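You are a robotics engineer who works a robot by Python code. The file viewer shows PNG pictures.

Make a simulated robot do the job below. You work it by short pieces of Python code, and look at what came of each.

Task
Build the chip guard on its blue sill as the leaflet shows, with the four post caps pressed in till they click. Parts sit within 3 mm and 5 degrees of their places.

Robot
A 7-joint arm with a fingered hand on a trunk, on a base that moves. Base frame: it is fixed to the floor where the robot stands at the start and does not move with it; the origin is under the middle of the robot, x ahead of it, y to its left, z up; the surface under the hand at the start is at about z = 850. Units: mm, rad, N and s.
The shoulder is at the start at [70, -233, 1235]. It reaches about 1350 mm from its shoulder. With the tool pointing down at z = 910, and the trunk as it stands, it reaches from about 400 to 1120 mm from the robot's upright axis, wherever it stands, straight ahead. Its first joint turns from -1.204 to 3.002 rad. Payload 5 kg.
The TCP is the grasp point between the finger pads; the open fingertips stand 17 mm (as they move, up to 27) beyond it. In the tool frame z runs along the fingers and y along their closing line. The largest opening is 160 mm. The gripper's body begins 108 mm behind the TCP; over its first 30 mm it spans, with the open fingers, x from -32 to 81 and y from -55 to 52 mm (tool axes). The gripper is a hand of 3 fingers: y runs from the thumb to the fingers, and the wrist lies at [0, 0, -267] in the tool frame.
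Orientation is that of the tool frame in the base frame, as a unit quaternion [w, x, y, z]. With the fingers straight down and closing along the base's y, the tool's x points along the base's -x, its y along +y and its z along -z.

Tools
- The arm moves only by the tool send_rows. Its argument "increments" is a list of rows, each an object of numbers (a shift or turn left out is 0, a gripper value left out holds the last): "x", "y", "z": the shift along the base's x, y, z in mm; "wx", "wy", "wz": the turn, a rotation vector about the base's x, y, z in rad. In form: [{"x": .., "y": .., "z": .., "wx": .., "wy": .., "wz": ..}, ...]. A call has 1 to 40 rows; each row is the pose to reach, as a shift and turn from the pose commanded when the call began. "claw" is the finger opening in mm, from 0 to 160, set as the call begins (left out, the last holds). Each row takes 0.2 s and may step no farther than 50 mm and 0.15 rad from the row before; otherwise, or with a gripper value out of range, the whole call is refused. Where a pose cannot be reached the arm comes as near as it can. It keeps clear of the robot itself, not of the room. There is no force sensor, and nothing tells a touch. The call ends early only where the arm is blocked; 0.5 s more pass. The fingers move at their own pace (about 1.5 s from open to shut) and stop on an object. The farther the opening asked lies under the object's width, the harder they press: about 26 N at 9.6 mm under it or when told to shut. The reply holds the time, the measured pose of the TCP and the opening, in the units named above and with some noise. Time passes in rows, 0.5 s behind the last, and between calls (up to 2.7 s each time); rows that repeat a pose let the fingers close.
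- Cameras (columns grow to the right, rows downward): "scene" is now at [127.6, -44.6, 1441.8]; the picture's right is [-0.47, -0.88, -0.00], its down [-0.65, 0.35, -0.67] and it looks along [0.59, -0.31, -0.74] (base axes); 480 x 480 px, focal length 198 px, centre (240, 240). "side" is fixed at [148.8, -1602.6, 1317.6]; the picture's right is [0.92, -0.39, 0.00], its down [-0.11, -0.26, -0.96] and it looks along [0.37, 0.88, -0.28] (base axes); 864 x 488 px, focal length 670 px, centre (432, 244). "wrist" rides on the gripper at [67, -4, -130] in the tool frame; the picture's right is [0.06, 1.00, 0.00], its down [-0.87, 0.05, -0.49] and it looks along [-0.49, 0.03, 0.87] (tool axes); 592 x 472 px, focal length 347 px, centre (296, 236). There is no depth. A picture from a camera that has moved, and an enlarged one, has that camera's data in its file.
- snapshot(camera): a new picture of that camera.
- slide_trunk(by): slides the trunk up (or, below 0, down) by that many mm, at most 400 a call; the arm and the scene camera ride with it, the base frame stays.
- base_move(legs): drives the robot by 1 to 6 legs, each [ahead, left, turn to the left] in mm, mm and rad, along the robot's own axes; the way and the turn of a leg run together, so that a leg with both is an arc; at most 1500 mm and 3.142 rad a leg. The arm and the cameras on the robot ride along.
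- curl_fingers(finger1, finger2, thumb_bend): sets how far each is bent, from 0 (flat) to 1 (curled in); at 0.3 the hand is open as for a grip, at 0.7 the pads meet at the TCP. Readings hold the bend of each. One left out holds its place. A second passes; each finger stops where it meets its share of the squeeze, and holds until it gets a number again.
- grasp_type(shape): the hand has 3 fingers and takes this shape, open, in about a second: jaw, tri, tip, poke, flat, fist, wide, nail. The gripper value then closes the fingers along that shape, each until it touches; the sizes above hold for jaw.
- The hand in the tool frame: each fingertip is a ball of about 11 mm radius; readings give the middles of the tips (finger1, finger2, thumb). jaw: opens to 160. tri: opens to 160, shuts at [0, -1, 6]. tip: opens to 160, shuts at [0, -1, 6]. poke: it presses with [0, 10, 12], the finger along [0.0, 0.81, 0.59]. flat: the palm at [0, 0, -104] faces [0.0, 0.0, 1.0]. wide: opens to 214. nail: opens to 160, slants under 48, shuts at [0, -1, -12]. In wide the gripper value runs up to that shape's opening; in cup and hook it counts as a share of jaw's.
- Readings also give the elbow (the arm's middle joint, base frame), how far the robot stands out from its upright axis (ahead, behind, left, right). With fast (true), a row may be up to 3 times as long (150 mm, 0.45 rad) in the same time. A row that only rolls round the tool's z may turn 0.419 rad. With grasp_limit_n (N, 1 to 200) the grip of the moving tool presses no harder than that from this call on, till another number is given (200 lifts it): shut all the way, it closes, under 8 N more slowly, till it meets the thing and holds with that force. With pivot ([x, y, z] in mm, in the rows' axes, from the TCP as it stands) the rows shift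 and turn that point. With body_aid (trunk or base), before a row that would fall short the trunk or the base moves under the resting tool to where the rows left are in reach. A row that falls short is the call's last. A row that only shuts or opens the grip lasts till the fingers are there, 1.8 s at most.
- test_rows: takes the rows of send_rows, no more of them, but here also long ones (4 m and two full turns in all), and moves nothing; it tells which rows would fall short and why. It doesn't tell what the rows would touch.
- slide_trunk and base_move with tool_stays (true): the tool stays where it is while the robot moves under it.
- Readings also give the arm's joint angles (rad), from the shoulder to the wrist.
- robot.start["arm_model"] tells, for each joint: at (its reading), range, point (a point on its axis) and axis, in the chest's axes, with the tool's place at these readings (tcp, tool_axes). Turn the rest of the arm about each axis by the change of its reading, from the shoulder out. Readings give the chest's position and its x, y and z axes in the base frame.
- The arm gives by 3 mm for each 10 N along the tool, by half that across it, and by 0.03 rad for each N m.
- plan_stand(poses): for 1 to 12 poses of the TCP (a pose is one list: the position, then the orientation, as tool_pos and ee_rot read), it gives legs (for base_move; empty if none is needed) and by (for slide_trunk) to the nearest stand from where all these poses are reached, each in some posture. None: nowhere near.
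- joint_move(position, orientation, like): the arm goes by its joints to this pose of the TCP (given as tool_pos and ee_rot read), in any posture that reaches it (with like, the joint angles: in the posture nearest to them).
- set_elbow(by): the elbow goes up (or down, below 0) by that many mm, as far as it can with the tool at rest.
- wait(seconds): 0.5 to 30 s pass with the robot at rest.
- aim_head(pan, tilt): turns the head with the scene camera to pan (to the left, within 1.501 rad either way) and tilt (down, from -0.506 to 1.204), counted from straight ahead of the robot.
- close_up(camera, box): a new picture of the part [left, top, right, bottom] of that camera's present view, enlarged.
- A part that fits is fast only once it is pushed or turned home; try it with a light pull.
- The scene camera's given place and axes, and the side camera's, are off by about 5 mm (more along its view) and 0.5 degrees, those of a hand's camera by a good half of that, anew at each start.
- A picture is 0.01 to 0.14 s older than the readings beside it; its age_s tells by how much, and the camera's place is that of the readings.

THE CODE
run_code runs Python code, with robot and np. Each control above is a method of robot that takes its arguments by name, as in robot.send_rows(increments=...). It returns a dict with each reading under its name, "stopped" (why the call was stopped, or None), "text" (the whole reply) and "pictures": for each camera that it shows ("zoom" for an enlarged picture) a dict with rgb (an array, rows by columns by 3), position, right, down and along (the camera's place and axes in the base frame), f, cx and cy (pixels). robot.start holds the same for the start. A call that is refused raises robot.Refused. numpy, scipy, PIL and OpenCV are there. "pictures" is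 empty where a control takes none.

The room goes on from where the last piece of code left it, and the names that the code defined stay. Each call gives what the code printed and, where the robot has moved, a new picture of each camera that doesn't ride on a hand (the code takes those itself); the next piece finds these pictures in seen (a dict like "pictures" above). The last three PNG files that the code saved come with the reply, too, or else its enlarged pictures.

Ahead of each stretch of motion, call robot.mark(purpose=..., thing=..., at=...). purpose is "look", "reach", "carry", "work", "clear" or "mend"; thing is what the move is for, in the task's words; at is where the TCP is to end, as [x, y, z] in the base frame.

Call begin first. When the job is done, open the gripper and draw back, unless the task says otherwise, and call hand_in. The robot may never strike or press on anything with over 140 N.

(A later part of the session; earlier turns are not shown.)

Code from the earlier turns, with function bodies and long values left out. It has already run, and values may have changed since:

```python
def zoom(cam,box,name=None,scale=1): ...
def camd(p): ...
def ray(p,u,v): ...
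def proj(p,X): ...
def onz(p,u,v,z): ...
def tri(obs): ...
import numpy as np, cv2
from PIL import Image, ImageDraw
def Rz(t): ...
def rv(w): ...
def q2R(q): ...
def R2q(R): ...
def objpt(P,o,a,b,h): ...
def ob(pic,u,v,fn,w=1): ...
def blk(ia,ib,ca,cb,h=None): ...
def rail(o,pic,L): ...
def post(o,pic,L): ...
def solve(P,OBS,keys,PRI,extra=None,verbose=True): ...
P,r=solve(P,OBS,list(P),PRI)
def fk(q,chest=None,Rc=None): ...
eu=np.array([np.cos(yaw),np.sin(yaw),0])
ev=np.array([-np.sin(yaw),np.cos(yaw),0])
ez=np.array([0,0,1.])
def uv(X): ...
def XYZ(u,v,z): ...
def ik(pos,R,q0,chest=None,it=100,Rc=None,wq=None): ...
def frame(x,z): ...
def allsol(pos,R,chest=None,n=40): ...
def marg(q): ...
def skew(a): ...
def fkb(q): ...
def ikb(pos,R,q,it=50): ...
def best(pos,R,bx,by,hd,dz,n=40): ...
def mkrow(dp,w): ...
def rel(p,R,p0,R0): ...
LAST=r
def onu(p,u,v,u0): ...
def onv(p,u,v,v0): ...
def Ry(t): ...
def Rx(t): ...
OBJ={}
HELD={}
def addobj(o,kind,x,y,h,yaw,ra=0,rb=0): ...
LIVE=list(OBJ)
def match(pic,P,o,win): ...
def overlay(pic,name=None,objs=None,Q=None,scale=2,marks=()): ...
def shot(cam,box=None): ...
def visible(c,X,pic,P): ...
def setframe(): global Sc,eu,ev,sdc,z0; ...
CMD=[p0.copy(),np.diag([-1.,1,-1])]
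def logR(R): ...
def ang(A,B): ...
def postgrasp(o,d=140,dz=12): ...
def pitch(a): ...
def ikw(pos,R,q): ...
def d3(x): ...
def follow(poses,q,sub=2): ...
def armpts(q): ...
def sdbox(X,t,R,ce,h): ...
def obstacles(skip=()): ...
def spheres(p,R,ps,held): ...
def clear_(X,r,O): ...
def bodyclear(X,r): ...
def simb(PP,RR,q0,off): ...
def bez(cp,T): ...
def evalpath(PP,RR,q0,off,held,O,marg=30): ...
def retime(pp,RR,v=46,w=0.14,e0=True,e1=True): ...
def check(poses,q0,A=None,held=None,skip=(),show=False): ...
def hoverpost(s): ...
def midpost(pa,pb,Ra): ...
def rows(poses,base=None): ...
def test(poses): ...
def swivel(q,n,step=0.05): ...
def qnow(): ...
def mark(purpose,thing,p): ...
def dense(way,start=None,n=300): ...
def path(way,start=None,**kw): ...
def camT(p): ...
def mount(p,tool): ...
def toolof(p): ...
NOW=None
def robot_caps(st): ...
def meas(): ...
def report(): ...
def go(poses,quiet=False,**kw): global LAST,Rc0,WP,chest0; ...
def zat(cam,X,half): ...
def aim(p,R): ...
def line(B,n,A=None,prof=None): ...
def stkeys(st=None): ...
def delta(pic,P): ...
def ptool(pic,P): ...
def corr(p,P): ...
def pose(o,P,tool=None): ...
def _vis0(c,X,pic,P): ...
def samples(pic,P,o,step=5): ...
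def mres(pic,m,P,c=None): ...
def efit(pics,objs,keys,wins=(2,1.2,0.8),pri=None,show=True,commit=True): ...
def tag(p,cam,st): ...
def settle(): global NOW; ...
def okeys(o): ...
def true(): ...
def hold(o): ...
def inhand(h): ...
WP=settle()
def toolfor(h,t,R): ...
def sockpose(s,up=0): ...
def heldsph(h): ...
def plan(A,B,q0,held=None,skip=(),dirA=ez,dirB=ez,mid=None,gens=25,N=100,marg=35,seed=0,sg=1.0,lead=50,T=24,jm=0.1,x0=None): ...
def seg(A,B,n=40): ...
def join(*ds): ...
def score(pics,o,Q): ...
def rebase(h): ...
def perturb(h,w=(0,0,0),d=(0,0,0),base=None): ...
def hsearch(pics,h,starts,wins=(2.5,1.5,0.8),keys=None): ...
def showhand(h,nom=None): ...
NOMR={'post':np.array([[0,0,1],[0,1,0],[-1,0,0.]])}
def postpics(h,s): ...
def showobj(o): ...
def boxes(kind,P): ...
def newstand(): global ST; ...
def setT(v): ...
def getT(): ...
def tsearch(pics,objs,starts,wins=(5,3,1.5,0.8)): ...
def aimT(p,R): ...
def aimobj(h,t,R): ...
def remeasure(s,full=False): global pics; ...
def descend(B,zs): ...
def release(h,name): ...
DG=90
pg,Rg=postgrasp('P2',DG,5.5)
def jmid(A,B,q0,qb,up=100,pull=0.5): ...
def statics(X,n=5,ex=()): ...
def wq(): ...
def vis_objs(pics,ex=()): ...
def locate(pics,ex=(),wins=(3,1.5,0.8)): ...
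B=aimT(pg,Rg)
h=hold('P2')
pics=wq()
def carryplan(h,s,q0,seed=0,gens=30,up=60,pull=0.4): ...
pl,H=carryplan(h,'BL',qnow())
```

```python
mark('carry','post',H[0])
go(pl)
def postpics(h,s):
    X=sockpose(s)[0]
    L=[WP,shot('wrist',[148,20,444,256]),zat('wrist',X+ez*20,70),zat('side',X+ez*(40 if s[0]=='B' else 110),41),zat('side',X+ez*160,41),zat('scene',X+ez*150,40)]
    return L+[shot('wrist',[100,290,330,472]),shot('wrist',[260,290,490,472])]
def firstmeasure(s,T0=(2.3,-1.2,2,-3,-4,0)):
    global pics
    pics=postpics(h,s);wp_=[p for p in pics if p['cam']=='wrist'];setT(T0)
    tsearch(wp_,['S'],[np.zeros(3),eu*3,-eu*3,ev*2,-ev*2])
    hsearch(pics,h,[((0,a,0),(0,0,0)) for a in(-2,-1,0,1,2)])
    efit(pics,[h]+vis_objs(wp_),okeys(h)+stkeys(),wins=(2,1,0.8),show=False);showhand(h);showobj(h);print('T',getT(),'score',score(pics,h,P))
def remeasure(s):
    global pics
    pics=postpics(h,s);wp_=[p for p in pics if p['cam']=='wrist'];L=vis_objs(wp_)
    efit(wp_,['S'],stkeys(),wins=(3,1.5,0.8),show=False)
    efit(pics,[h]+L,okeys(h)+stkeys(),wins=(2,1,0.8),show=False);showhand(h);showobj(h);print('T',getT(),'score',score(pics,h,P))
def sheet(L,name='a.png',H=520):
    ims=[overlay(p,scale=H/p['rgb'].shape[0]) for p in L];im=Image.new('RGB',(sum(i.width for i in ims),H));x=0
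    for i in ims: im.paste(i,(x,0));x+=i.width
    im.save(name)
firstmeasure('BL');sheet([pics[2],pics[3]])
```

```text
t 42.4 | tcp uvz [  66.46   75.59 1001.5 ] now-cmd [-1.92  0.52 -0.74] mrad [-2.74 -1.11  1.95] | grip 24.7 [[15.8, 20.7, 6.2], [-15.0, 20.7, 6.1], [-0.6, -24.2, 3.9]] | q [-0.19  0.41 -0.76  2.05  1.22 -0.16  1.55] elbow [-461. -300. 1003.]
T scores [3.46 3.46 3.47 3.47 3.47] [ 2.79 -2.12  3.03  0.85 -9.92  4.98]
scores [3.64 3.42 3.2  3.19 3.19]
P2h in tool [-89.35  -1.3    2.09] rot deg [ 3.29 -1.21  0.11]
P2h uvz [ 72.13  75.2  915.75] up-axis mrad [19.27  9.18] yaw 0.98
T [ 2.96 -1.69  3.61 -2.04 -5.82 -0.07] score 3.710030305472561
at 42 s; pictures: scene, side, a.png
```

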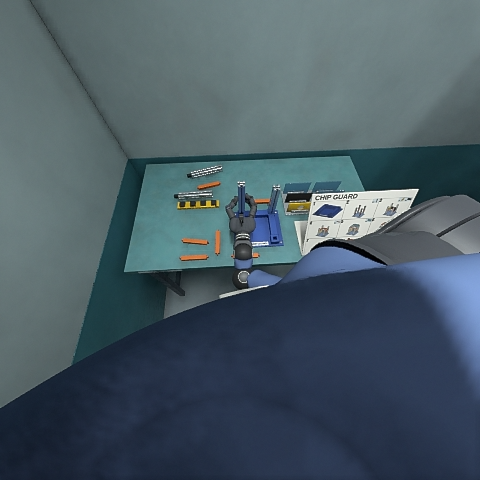

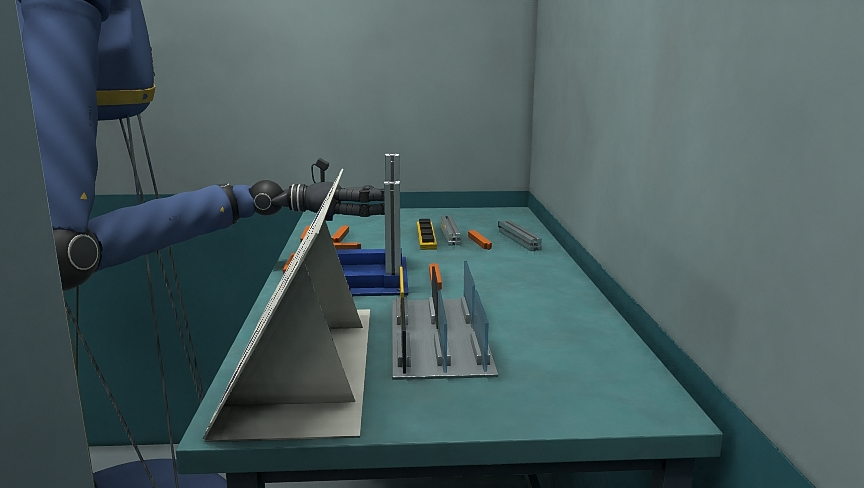

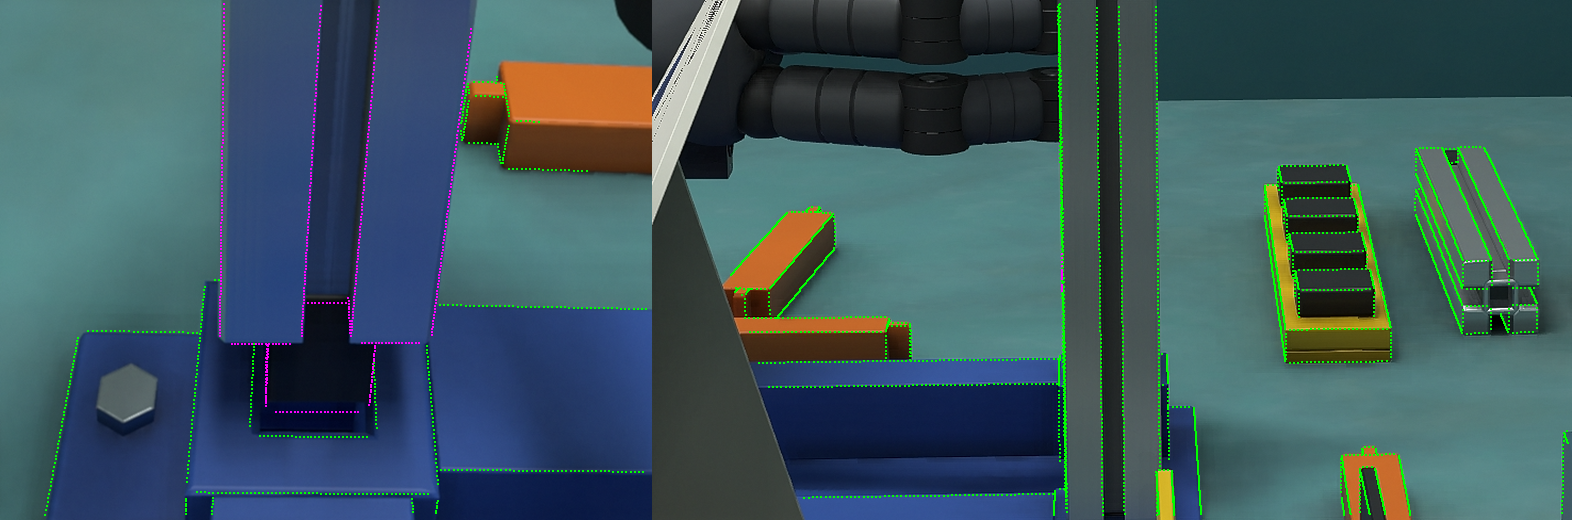

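```python
hsearch(pics,h,[((0,a,0),(0,0,0)) for a in(-2,-1,0,1)]);showhand(h);showobj(h)
tp_=zat('side',sockpose('BL',200)[0],41)
sheet([tp_,pics[5]])
```

```text
scores [3.68 3.71 3.73 3.52]
P2h in tool [-89.17  -1.27   1.99] rot deg [ 3.12 -1.25  0.11]
P2h uvz [ 72.02  75.18 915.94] up-axis mrad [20.    9.09] yaw 0.81
at 42 s; pictures: a.png
```

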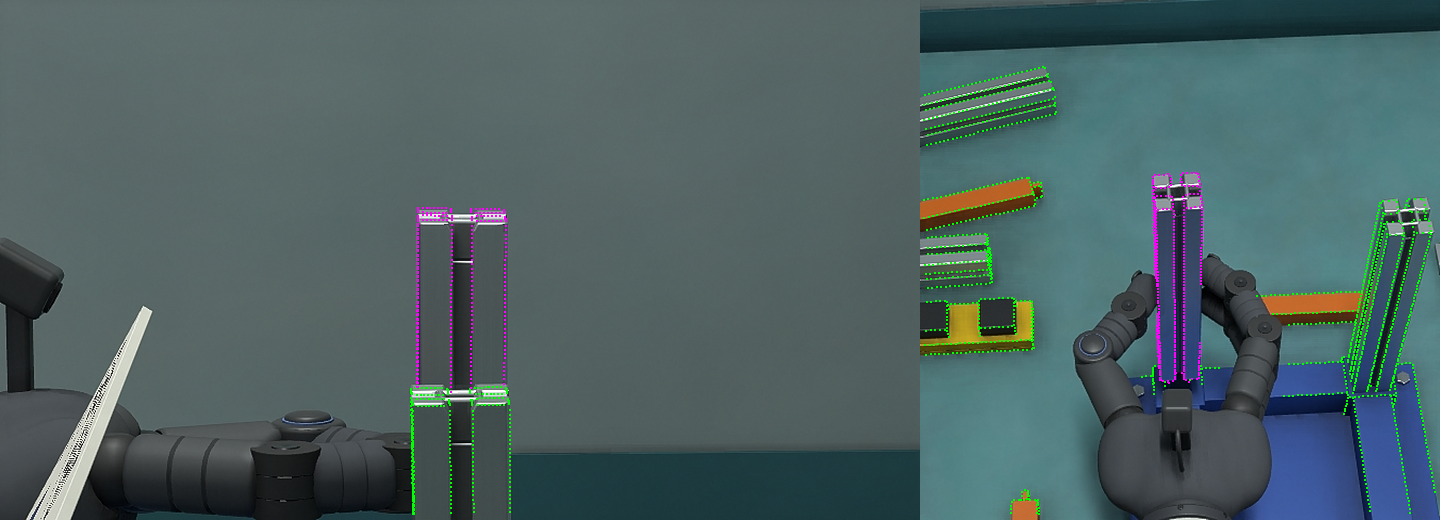

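```python
B=aimobj(h,*sockpose('BL',-1.5));B=(B[0]-eu*0.3,B[1])
mark('work','post',B[0])
go(descend(B,[0.03,0.1,0.2,0.32,0.5,0.72,0.9,1.0]))
remeasure('BL');sheet([pics[2],pics[4]])
```

```text
t 44.2 | tcp uvz [ 68.2   74.22 971.96] now-cmd [-1.    0.08  3.46] mrad [-4.13 -1.36 -1.48] | grip 24.8 [[15.8, 20.7, 6.2], [-15.0, 20.7, 6.1], [-0.6, -24.2, 3.9]] | q [-0.2   0.38 -0.76  1.97  1.22 -0.1   1.62] elbow [-470. -288.  997.]
P2h in tool [-88.46  -1.58   1.42] rot deg [ 3.36 -1.57  0.27]
P2h uvz [ 73.75  75.73 884.69] up-axis mrad [ 7.39 -4.17] yaw 0.21
T [ 2.2  -0.65  1.15  1.05 -4.57  2.7 ] score 3.4753343296556887
at 44 s; pictures: scene, side, a.png
```

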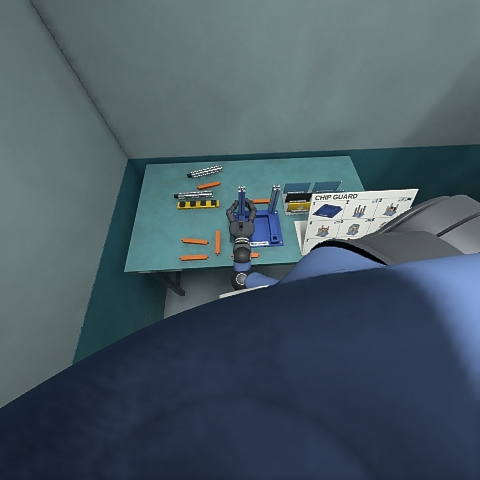

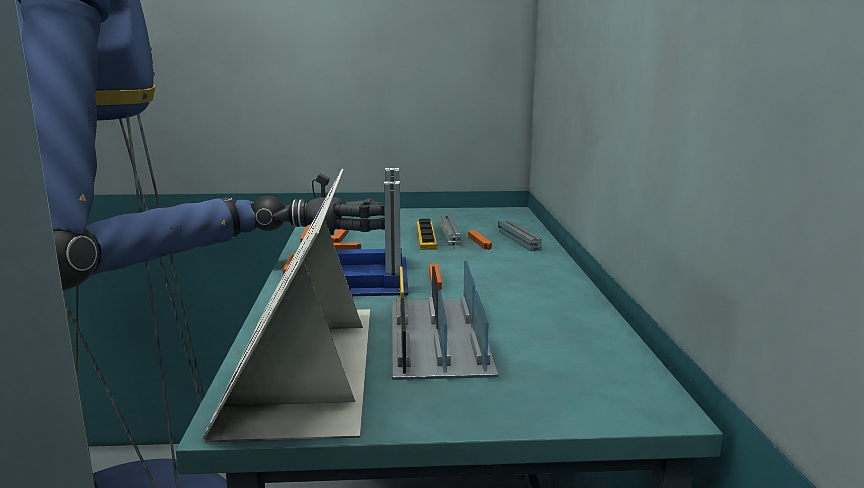

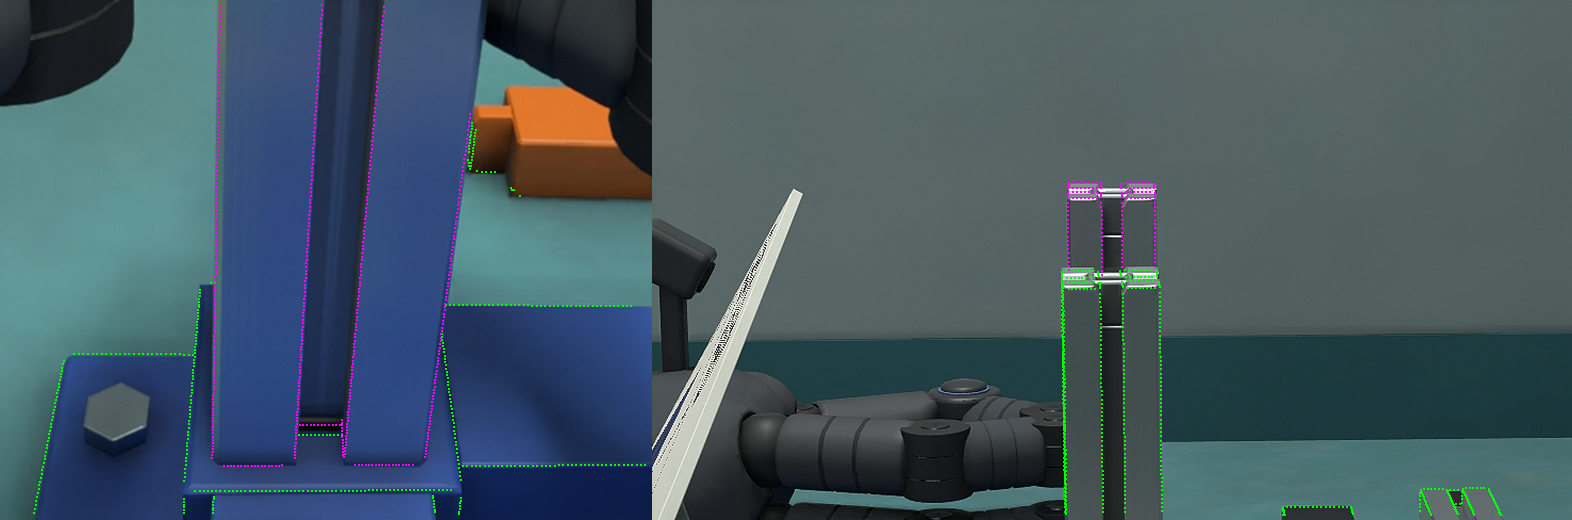

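```python
def setpost(name):
    t,R=sockpose(name);addobj(name,'post',t[0],t[1],P['hs'],P['S_yaw']+180)
release(h,'BL');setpost('BL')
pg,Rg=postgrasp('P3',DG,5.5);print(uv(pg),uv(pose('Y',P)[0]),uv(pose('C3',P)[0]))
def backplan(Bh,qb,seed=0,gens=30,up=80,pull=0.45):
    A=(CMD[0]-eu*30,CMD[1])
    dn=plan(A,Bh,qnow(),None,dirA=-eu*0.7+ez*0.7,gens=gens,lead=40,mid=jmid(A,Bh,qnow(),qb,up,pull),sg=0.8,seed=seed,jm=0.05)
    pl=retime(*join(seg(CMD,A),dn));check(pl,qnow(),show=True);print(test(pl[:40]));return pl
pl=backplan((pg+ez*36+eu*3,Rg),[1.25,0.4,-1.7,1.35,-1.25,-0.1,-0.2])
```

```text
[221.6  317.42 871.35] [159.84 299.89 850.85] [159.87 327.47 863.45]
rows 35 ikerr 0.0 jmargin [0.89 0.76 1.05 0.28 0.06 1.51 1.39] arm clr 63 hand 4 body 39 held  qend [ 1.23  0.36 -1.51  1.25 -1.41 -0.28 -0.4 ]
0 tcp [ 53.  74. 969.] z [ 1.   -0.06  0.01] x [-0.01 -0.    1.  ] w [-312.   96.  961.] el [-480. -294. 1000.] clr 112.0 4.0
3 tcp [  2.  99. 985.] z [0.99 0.13 0.03] x [-0.07  0.25  0.97] w [-360.   54.  974.] el [-479. -352. 1027.] clr 158.0 26.0
6 tcp [-13. 128. 986.] z [0.93 0.36 0.02] x [-0.22  0.53  0.82] w [-354.   -2.  979.] el [-433. -412. 1064.] clr 156.0 37.0
9 tcp [-19. 154. 987.] z [ 0.83  0.56 -0.05] x [-0.44  0.69  0.58] w [-319.  -51.  999.] el [-374. -458. 1109.] clr 144.0 47.0
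12 tcp [-18. 178. 988.] z [ 0.69  0.71 -0.17] x [-0.66  0.7   0.28] w [-264.  -84. 1033.] el [-310. -489. 1158.] clr 145.0 46.0
15 tcp [-11. 200. 989.] z [ 0.53  0.79 -0.32] x [-0.83  0.55 -0.02] w [-193.  -95. 1082.] el [-248. -500. 1203.] clr 108.0 53.0
18 tcp [  2. 223. 989.] z [ 0.38  0.79 -0.49] x [-0.92  0.28 -0.27] w [-112.  -78. 1142.] el [-186. -487. 1236.] clr 71.0 55.0
21 tcp [ 22. 245. 989.] z [ 0.24  0.72 -0.65] x [-0.9  -0.08 -0.42] w [ -33.  -30. 1208.] el [-117. -444. 1254.] clr 64.0 34.0
24 tcp [ 54. 267. 986.] z [ 0.14  0.59 -0.8 ] x [-0.76 -0.45 -0.47] w [  39.   45. 1266.] el [ -44. -372. 1272.] clr 89.0 47.0
27 tcp [100. 289. 977.] z [ 0.06  0.41 -0.91] x [-0.51 -0.77 -0.38] w [ 108.  135. 1303.] el [  19. -282. 1300.] clr 117.0 65.0
30 tcp [164. 307. 954.] z [ 0.02  0.19 -0.98] x [-0.2  -0.96 -0.19] w [ 181.  233. 1309.] el [  62. -175. 1334.] clr 161.0 48.0
33 tcp [222. 317. 915.] z [ 0.    0.01 -1.  ] x [ 0.02 -1.   -0.01] w [ 240.  306. 1278.] el [  75.  -80. 1350.] clr 198.0 13.0
every row is in reach
at 44 s; pictures: scene, side
```

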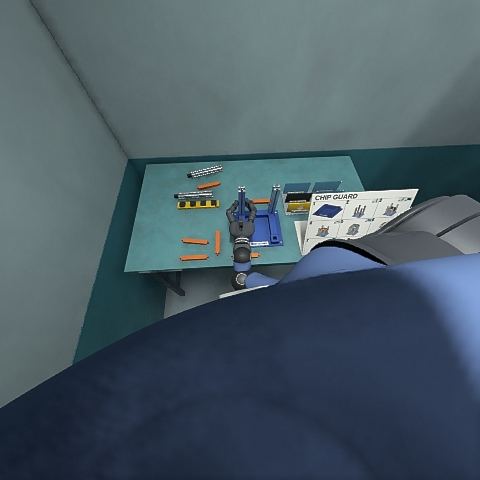

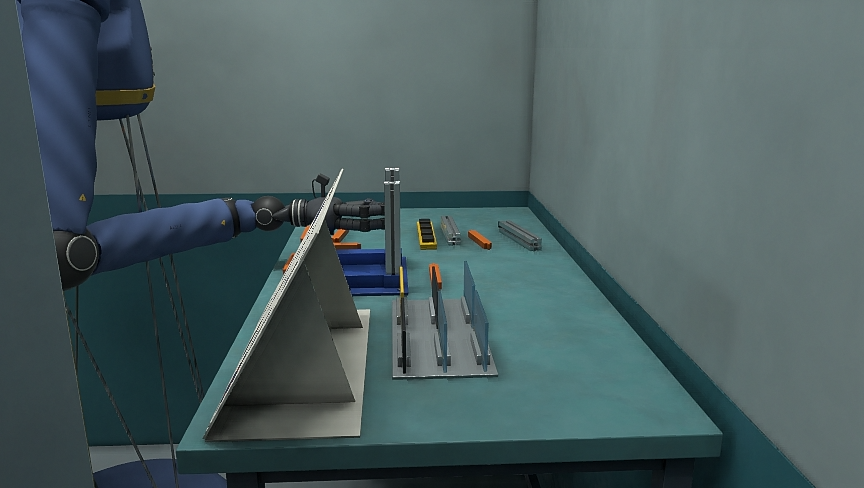

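```python
mark('clear','post',CMD[0])
go([tuple(CMD)],claw=39,quiet=True)
mark('reach','post',pg)
go(pl)
pics=wq();setT([0.5,-1.5,1,0,-8,0]);locate(pics,wins=(4,2.5,1.5,0.8))
print('err',d3(true()[0]-pg))
sheet([WP,zat('side',NOW[0]-ez*10,41)])
```

```text
t 52.9 | tcp uvz [222.39 320.03 909.32] now-cmd [-2.21  2.6   1.97] mrad [ 2.22 -1.48  0.09] | grip 39.1 [[14.8, 30.5, 6.2], [-15.0, 30.9, 7.5], [1.1, -30.9, 3.9]] | q [ 1.35  0.36 -1.74  1.3  -1.28 -0.14 -0.32] elbow [  91.  -65. 1401.]
T [ 1.71 -2.32 -1.07 -6.6  -5.98  1.09] ['R6', 'P3', 'P4', 'C2', 'Y'] scores [3.73 3.31 2.91 3.8  4.35]
err [ 3.18  0.99 36.9 ]
at 53 s; pictures: scene, side, a.png
```

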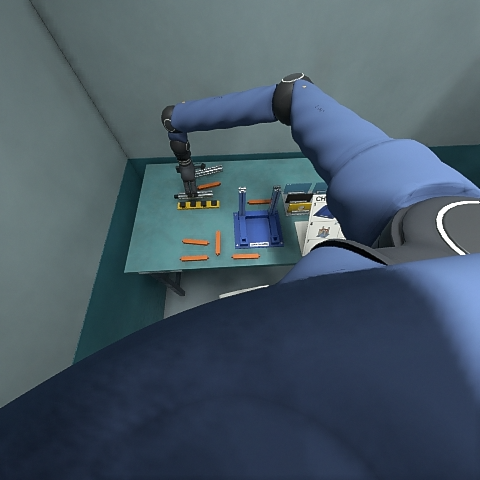

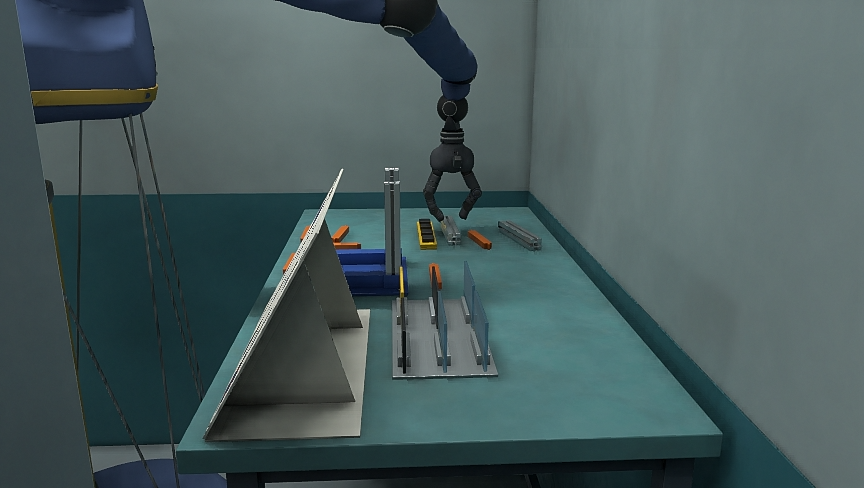

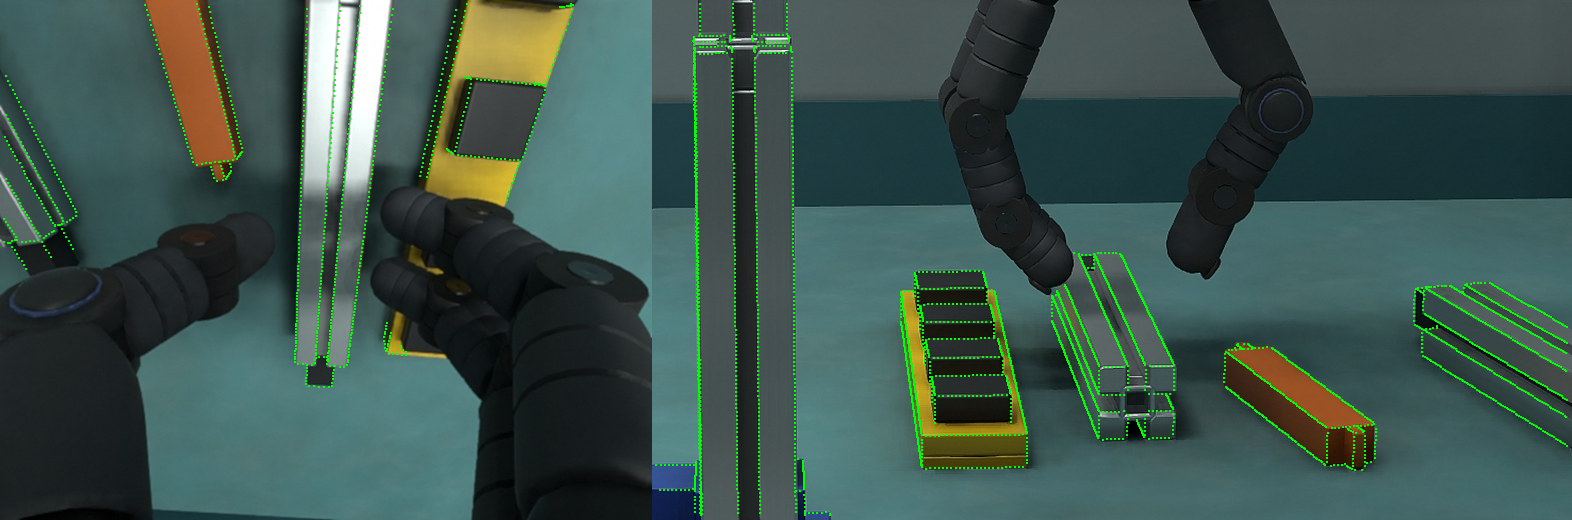

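```python
pg,Rg=postgrasp('P3',86,14.3);pg=pg+eu*2.3
B=aimT(pg,Rg)
mark('reach','post',pg)
go(line(B,4))
pics=wq();locate(pics);print('err',d3(true()[0]-pg),d3(logR(true()[1]@Rg.T))*1e3)
sheet([WP,zat('side',NOW[0]-ez*10,41)])
```

```text
t 54.0 | tcp uvz [221.47 321.84 881.26] now-cmd [-2.13  1.41  2.01] mrad [-0.49  2.84  2.15] | grip 39.1 [[14.8, 30.5, 6.2], [-15.0, 30.9, 7.5], [1.1, -30.9, 3.9]] | q [ 1.32  0.34 -1.74  1.25 -1.25 -0.14 -0.35] elbow [  85.  -58. 1385.]
T [ 1.85 -2.   -1.25 -0.66 -9.4  -2.17] ['R6', 'P3', 'P4', 'C2', 'C4', 'Y'] scores [3.58 3.23 2.74 3.75 3.86 4.4 ]
err [ 0.11 -0.84 -0.14] [ 4.03  3.09 -1.19]
at 54 s; pictures: scene, side, a.png
```

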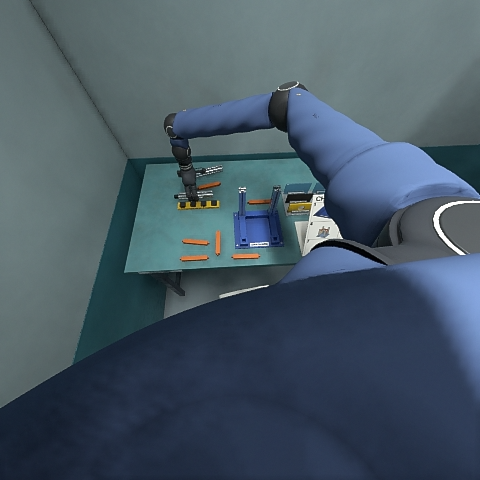

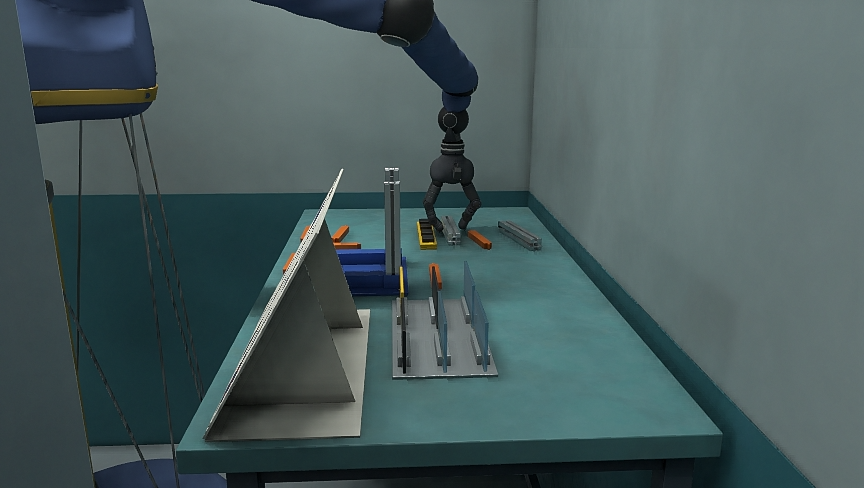

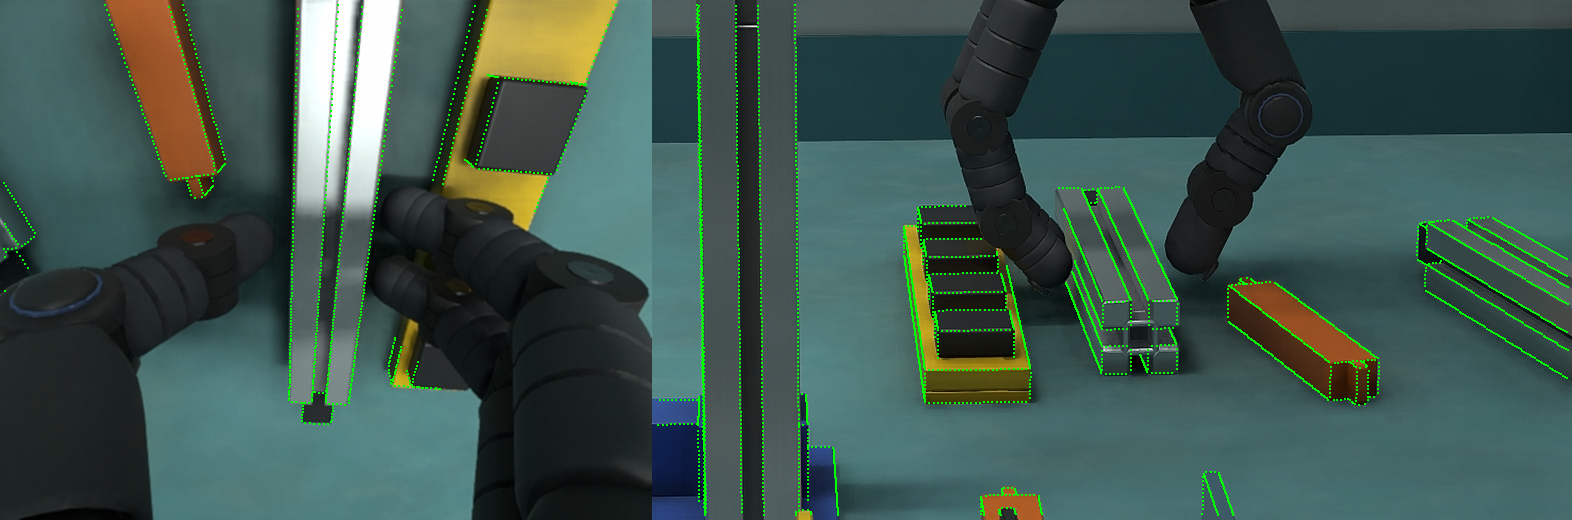

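```python
go([tuple(CMD)],claw=0)
h=hold('P3');WP['objs']=list(LIVE)
pics=wq()+[zat('side',NOW[0]-ez*10,41)];locate(pics,ex=['C3'])
hsearch(pics,h,[((0,0,0),(0,y,0)) for y in(-2.3,-1,0)])
efit(pics,[h,'R6','Y','C2','C4'],okeys(h)+stkeys(),show=False);showhand(h)
sheet([WP,pics[-1]],H=420)
def carryplan(h,s,q0,seed=0,gens=30,up=60,pull=0.4,reset=None,hov=11):
    t,R=inhand(h);HELD[h]=(np.array([t[0],-0.8,reset or t[2]]),rv(np.radians([2.6,0,0.3]))@NOMR['post'])
    for k in okeys(h): P[k]=0.
    HP=heldsph(h);H=toolfor(h,*sockpose(s,24+hov));H=(H[0]-np.array([1,-0.5,2.8]),H[1])
    A=(CMD[0]+ez*15,CMD[1]);qb={'FR':[-0.6,0.65,-0.7,2.25,1.25,0,1.72],'FL':[-0.47,0.36,-0.78,2.2,1.18,0.05,1.46]}[s]
    dn=plan(A,H,q0,HP,mid=jmid(A,H,q0,qb,up,pull),gens=gens,sg=0.8,seed=seed,jm=0.05)
    pl=retime(*join(seg(CMD,A),dn));check(pl,q0,held=HP,show=True);print(test(pl[:40]));return pl,H
pl,H=carryplan(h,'FR',qnow())
```

```text
t 55.3 | tcp uvz [220.96 322.2  879.84] now-cmd [-2.64  1.76  0.59] mrad [2.36 1.78 2.42] | grip 25.6 [[14.7, 24.0, 6.1], [-15.1, 24.7, 6.5], [-0.1, -23.2, 4.3]] | q [ 1.32  0.34 -1.74  1.25 -1.25 -0.14 -0.35] elbow [  86.  -57. 1385.]
T [ 2.55 -2.75 -0.25 -3.07 -1.94 -1.82] ['R6', 'P4', 'C2', 'Y'] scores [3.88 2.82 3.82 4.5 ]
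scores [3.96 3.82 3.62]
P3h in tool [-87.19   0.6   14.78] rot deg [-0.12 -0.02  0.  ]
rows 34 ikerr 0.0 jmargin [0.66 0.75 0.83 0.21 0.02 1.87 1.29] arm clr 57 hand -4 body 8 held [ 10.  23.  34.  52.  74.  94. 110. 125. 135. 146. 152. 159. 164. 168. 167. 152. 136. 120. 103.  84.  66.  50.  40.  39.  48.  60.  71.  63.  52.  41.  29.
  19.  12.   7.] qend [-0.49  0.68 -0.88  2.23  1.44  0.03  1.72]
0 tcp [224. 320. 895.] z [-0.01  0.   -1.  ] x [ 0.03 -1.   -0.  ] w [ 234.  320. 1260.] el [  92.  -59. 1392.] clr 215.0 -4.0
3 tcp [164. 315. 968.] z [-0.17  0.14 -0.98] x [-0.27 -0.96 -0.09] w [ 221.  269. 1325.] el [  92. -130. 1396.] clr 235.0 63.0
6 tcp [ 112.  306. 1013.] z [-0.27  0.36 -0.89] x [-0.59 -0.79 -0.14] w [ 198.  184. 1343.] el [  69. -221. 1369.] clr 196.0 96.0
9 tcp [  70.  294. 1043.] z [-0.27  0.59 -0.76] x [-0.84 -0.53 -0.11] w [ 153.   87. 1326.] el [  20. -317. 1332.] clr 149.0 90.0
12 tcp [  36.  277. 1062.] z [-0.16  0.79 -0.59] x [-0.98 -0.22 -0.02] w [  85.   -3. 1282.] el [ -50. -406. 1302.] clr 115.0 52.0
15 tcp [   7.  254. 1074.] z [ 0.03  0.92 -0.4 ] x [-0.99  0.09  0.14] w [  -6.  -73. 1221.] el [-128. -476. 1286.] clr 68.0 35.0
18 tcp [ -16.  223. 1078.] z [ 0.28  0.94 -0.21] x [-0.88  0.34  0.34] w [-115. -113. 1153.] el [-199. -514. 1267.] clr 78.0 63.0
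21 tcp [ -36.  183. 1075.] z [ 0.54  0.84 -0.06] x [-0.68  0.48  0.55] w [-231. -119. 1094.] el [-269. -522. 1224.] clr 142.0 86.0
24 tcp [ -53.  131. 1066.] z [0.77 0.64 0.04] x [-0.44  0.49  0.75] w [-334.  -97. 1054.] el [-351. -507. 1169.] clr 197.0 76.0
27 tcp [ -69.   62. 1049.] z [0.93 0.37 0.07] x [-0.21  0.36  0.91] w [-408.  -66. 1033.] el [-436. -481. 1127.] clr 232.0 93.0
30 tcp [ -84.  -28. 1023.] z [1.   0.07 0.03] x [-0.04  0.13  0.99] w [-448.  -49. 1022.] el [-505. -461. 1111.] clr 258.0 90.0
33 tcp [ -91.  -75. 1003.] z [ 1.   -0.05  0.  ] x [0.   0.01 1.  ] w [-456.  -53. 1011.] el [-526. -460. 1114.] clr 258.0 54.0
every row is in reach
at 55 s; pictures: scene, side, a.png
```

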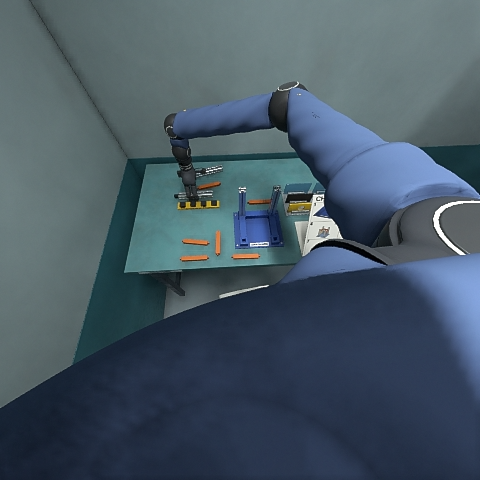

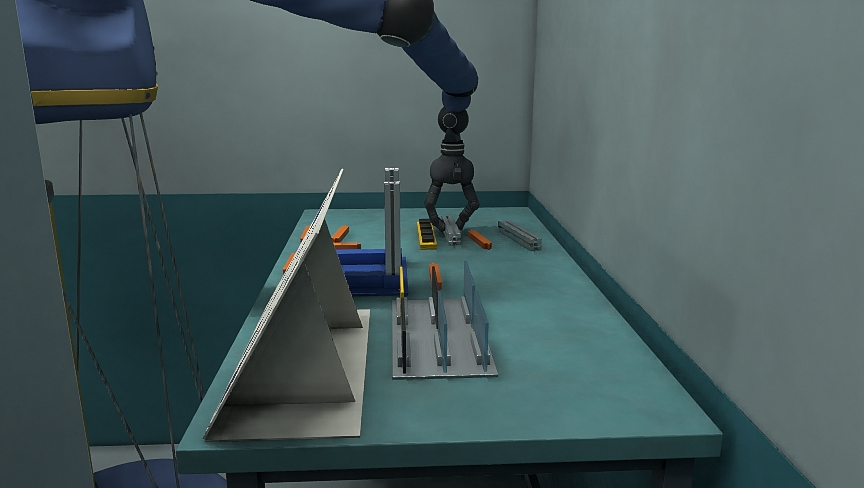

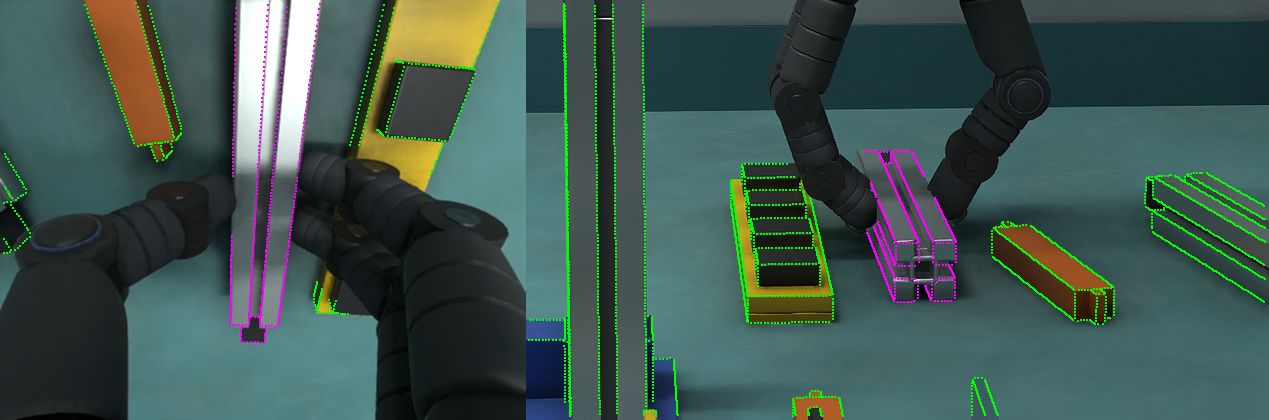

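```python
mark('carry','post',H[0])
go(pl)
firstmeasure('FR');sheet([pics[2],pics[4]]);sheet([pics[0],pics[5]],'b.png',H=460)
```

```text
t 63.1 | tcp uvz [ -89.44  -74.49 1002.07] now-cmd [ 1.39  0.05 -1.09] mrad [-2.37  1.78  1.55] | grip 25.6 [[14.7, 23.7, 6.0], [-15.8, 23.2, 6.1], [-0.1, -23.2, 4.3]] | q [-0.63  0.55 -0.64  2.24  1.21  0.07  1.69] elbow [-615. -435. 1109.]
T scores [3.42 2.32 2.33 3.42 3.41] [ 2.28  0.45  4.51 -2.71  1.46  1.02]
scores [3.45 3.44 3.43 3.4  3.12]
P3h in tool [-88.07   0.4   12.38] rot deg [ 2.02 -1.61 -0.18]
P3h uvz [-75.08 -75.34 918.26] up-axis mrad [31.   11.86] yaw -0.43
T [ 2.44  0.09  4.28 -1.34  1.55  1.45] score 3.5131077651317084
at 63 s; pictures: scene, side, a.png, b.png
```

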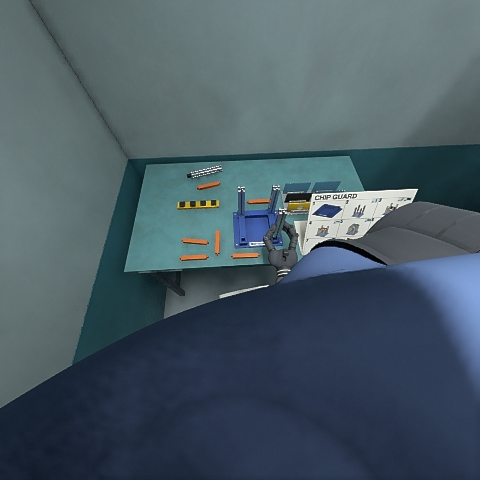

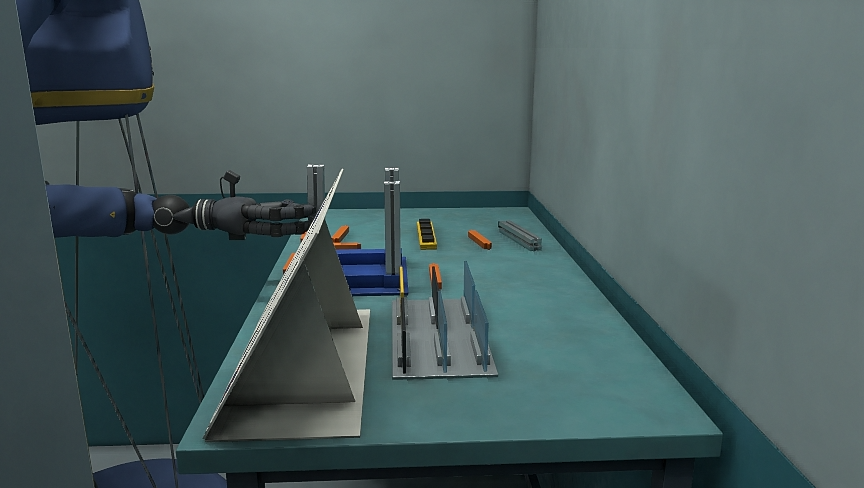

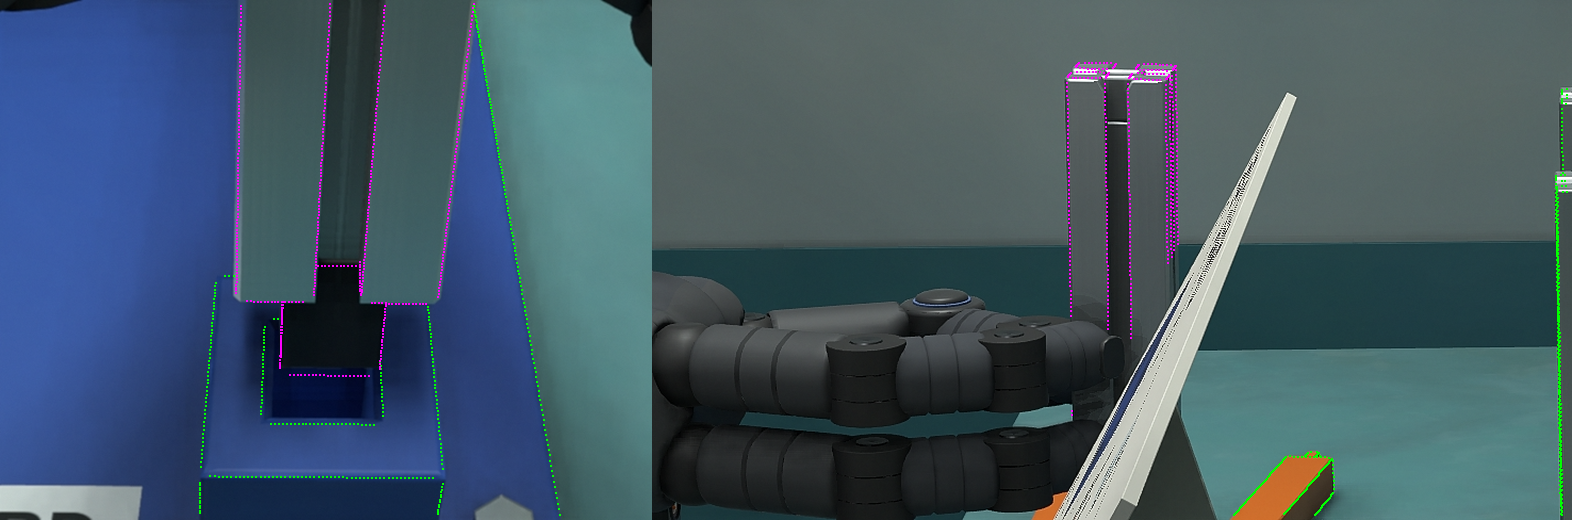

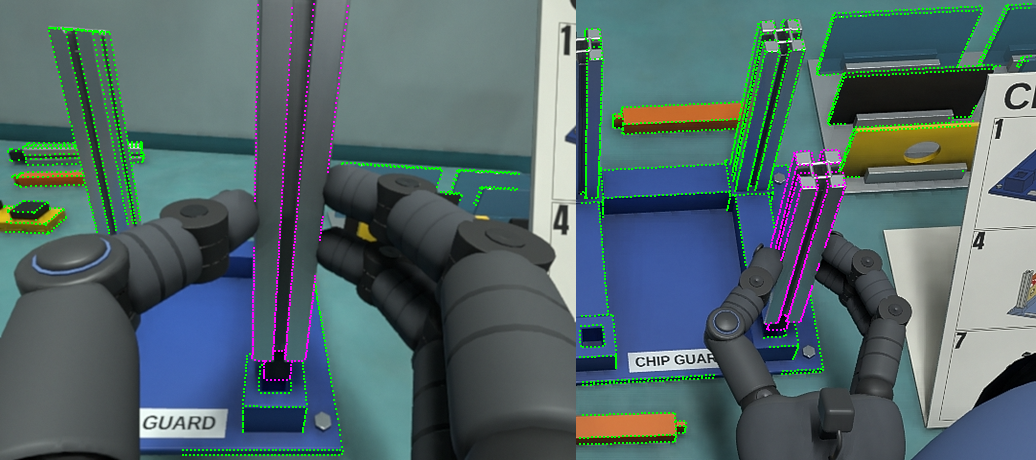

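```python
B=aimobj(h,*sockpose('FR',-1.5))
mark('work','post',B[0])
go(descend(B,[0.04,0.12,0.23,0.35,0.52,0.73,0.9,1.0]))
remeasure('FR');sheet([pics[2],pics[4]],H=460)
```

```text
t 64.9 | tcp uvz [-93.87 -74.99 969.76] now-cmd [-0.44  0.36  3.  ] mrad [-1.3  -4.14  2.62] | grip 25.6 [[14.7, 23.7, 6.0], [-15.8, 23.2, 6.1], [-0.1, -23.2, 4.3]] | q [-0.62  0.53 -0.64  2.13  1.2   0.14  1.78] elbow [-620. -424. 1103.]
P3h in tool [-88.1    1.02  12.29] rot deg [ 1.9  -1.59 -0.56]
P3h uvz [-75.91 -75.11 884.55] up-axis mrad [-3.95  1.25] yaw -0.01
T [ 2.94 -0.4   2.46  3.16  2.16  2.23] score 3.497318768597478
at 65 s; pictures: scene, side, a.png
```

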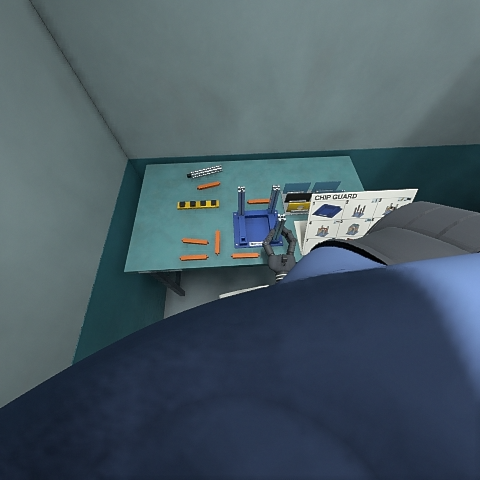

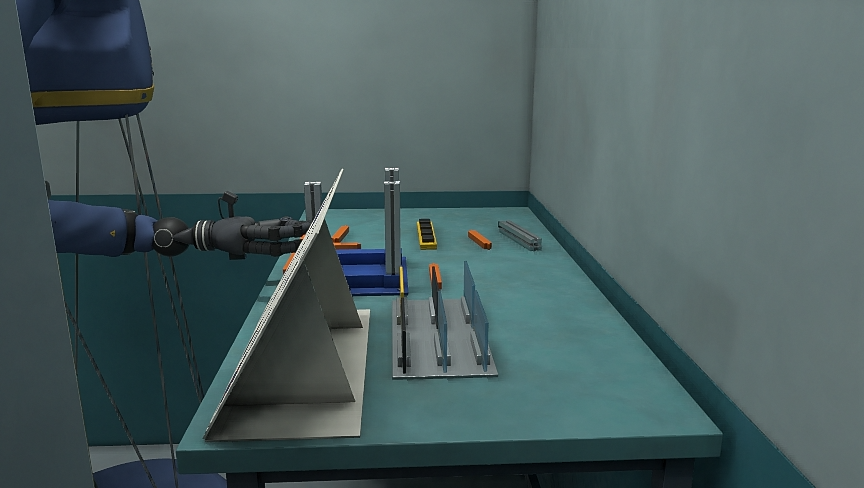

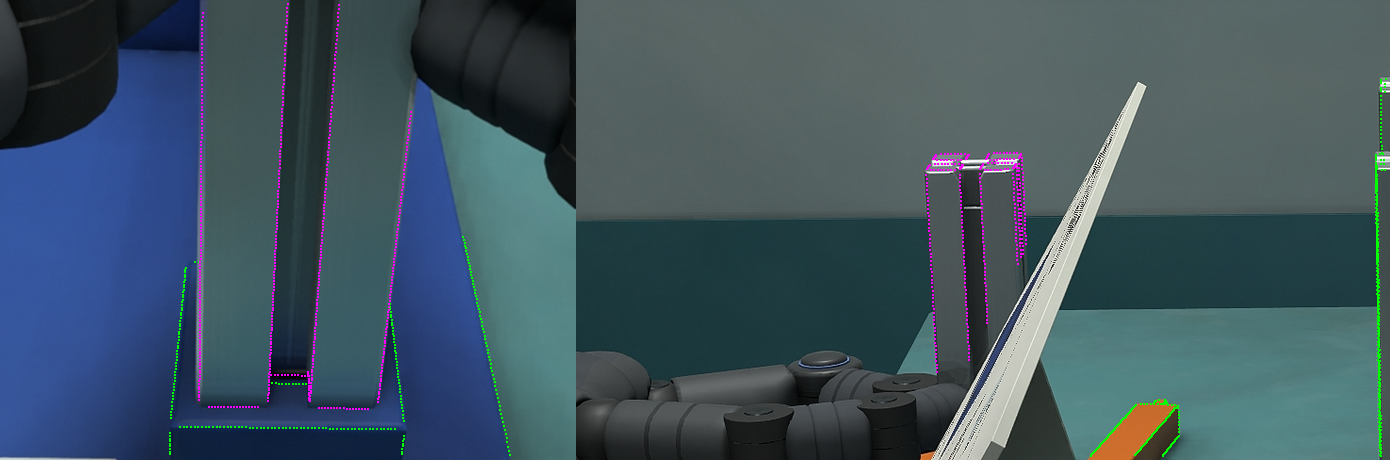

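```python
release(h,'FR');setpost('FR')
pg,Rg=postgrasp('P4',DG,6.2);print(uv(pg))
pl=backplan((pg+ez*36,Rg),[1.25,0.3,-1.7,0.85,-1.25,0.1,-0.8],up=100,gens=35)
```

```text
[391.31 259.26 872.05]
rows 36 ikerr 0.0 jmargin [0.45 0.65 1.01 0.16 0.08 1.62 1.23] arm clr 62 hand 7 body -4 held  qend [ 1.3   0.25 -1.55  0.67 -1.33 -0.12 -1.08]
0 tcp [-109.  -75.  967.] z [ 1.   -0.04  0.03] x [-0.03 -0.01  1.  ] w [-472.  -56.  976.] el [-632. -428. 1108.] clr 257.0 7.0
3 tcp [-151.  -61.  977.] z [0.98 0.19 0.1 ] x [-0.14  0.2   0.97] w [-507. -118.  975.] el [-608. -490. 1156.] clr 288.0 28.0
6 tcp [-164.  -30.  992.] z [0.88 0.46 0.12] x [-0.34  0.42  0.84] w [-488. -180.  987.] el [-539. -544. 1201.] clr 276.0 35.0
9 tcp [-164.   11. 1011.] z [0.73 0.68 0.08] x [-0.57  0.54  0.62] w [-436. -220. 1019.] el [-457. -580. 1246.] clr 247.0 57.0
12 tcp [-149.   62. 1034.] z [ 0.55  0.84 -0.02] x [-0.78  0.52  0.34] w [-357. -230. 1067.] el [-379. -594. 1287.] clr 221.0 72.0
15 tcp [-115.  120. 1058.] z [ 0.36  0.92 -0.16] x [-0.93  0.37  0.04] w [-251. -207. 1124.] el [-312. -588. 1306.] clr 156.0 36.0
18 tcp [ -58.  178. 1075.] z [ 0.18  0.93 -0.31] x [-0.96  0.11 -0.24] w [-123. -158. 1189.] el [-244. -554. 1289.] clr 85.0 38.0
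21 tcp [  16.  226. 1078.] z [ 0.03  0.87 -0.49] x [-0.87 -0.22 -0.44] w [   7.  -88. 1256.] el [-153. -483. 1263.] clr 87.0 35.0
24 tcp [  98.  258. 1066.] z [-0.09  0.74 -0.67] x [-0.66 -0.55 -0.52] w [ 128.   -7. 1312.] el [ -56. -389. 1271.] clr 92.0 38.0
27 tcp [ 186.  275. 1039.] z [-0.14  0.54 -0.83] x [-0.36 -0.81 -0.46] w [ 234.   84. 1344.] el [  22. -284. 1310.] clr 128.0 96.0
30 tcp [281. 278. 993.] z [-0.11  0.28 -0.95] x [-0.04 -0.96 -0.28] w [ 324.  175. 1341.] el [  71. -167. 1358.] clr 134.0 95.0
33 tcp [375. 264. 928.] z [-0.02  0.04 -1.  ] x [ 0.22 -0.97 -0.04] w [ 387.  244. 1293.] el [  81.  -38. 1381.] clr 71.0 22.0
every row is in reach
at 65 s; pictures: scene, side
```

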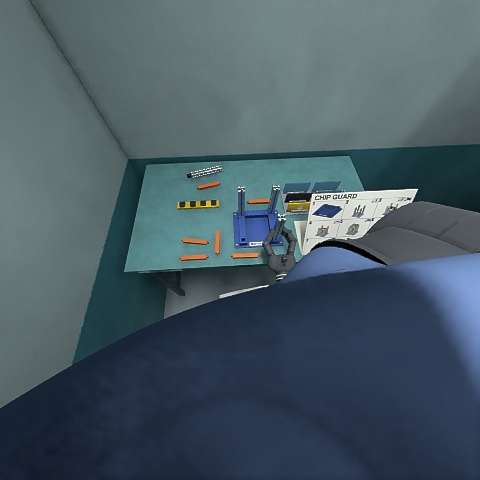

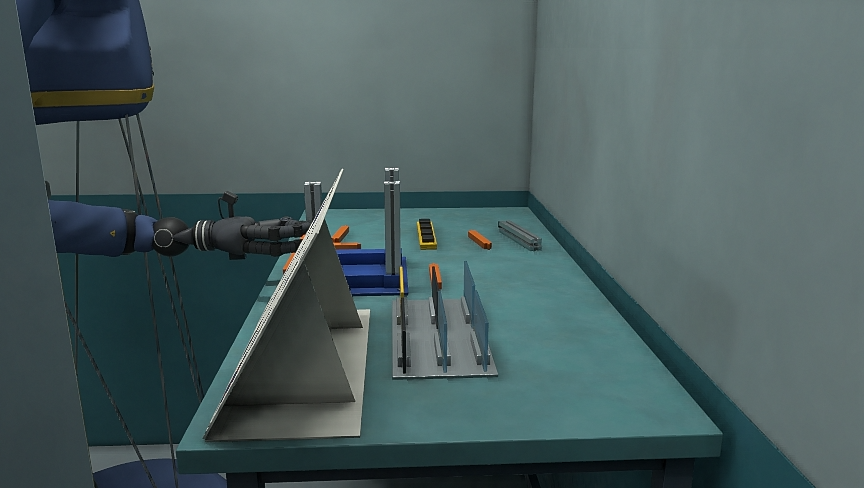

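```python
mark('clear','post',CMD[0])
go([tuple(CMD)],claw=46,quiet=True)
mark('reach','post',pg)
go(pl)
pics=wq();setT([2,-2,-1,0,-5,0]);tsearch(pics,['P4','R6'],[np.zeros(3),eu*2,-eu*2,ev*2,-ev*2]);locate(pics,wins=(1.5,0.8))
print('err',d3(true()[0]-pg))
tips=[true()[0]+true()[1]@np.array(t) for t in LAST['fingertips']]
sp=zat('side',NOW[0]-ez*10,41)
im=overlay(sp,scale=1.0,marks=tips);im.save('b.png');overlay(WP,'a.png',scale=1)
```

```text
t 74.4 | tcp uvz [387.36 259.65 908.08] now-cmd [-3.96  0.38  0.03] mrad [ 0.02  0.05 -2.24] | grip 45.6 [[15.3, 33.0, 7.3], [-14.8, 33.9, 5.7], [0.4, -34.8, 5.2]] | q [ 1.38  0.28 -1.8   0.8  -1.24  0.06 -0.93] elbow [  91.  -20. 1411.]
T scores [4.15 4.14 4.15 4.14 4.15] [ 1.9  -1.78 -1.42  8.84 -7.2  -2.25]
T [ 1.91 -1.72 -1.51  7.48 -6.74 -2.33] ['R6', 'P4'] scores [4.2  4.09]
err [-1.58 -0.6  34.52]
at 74 s; pictures: scene, side, b.png, a.png
```

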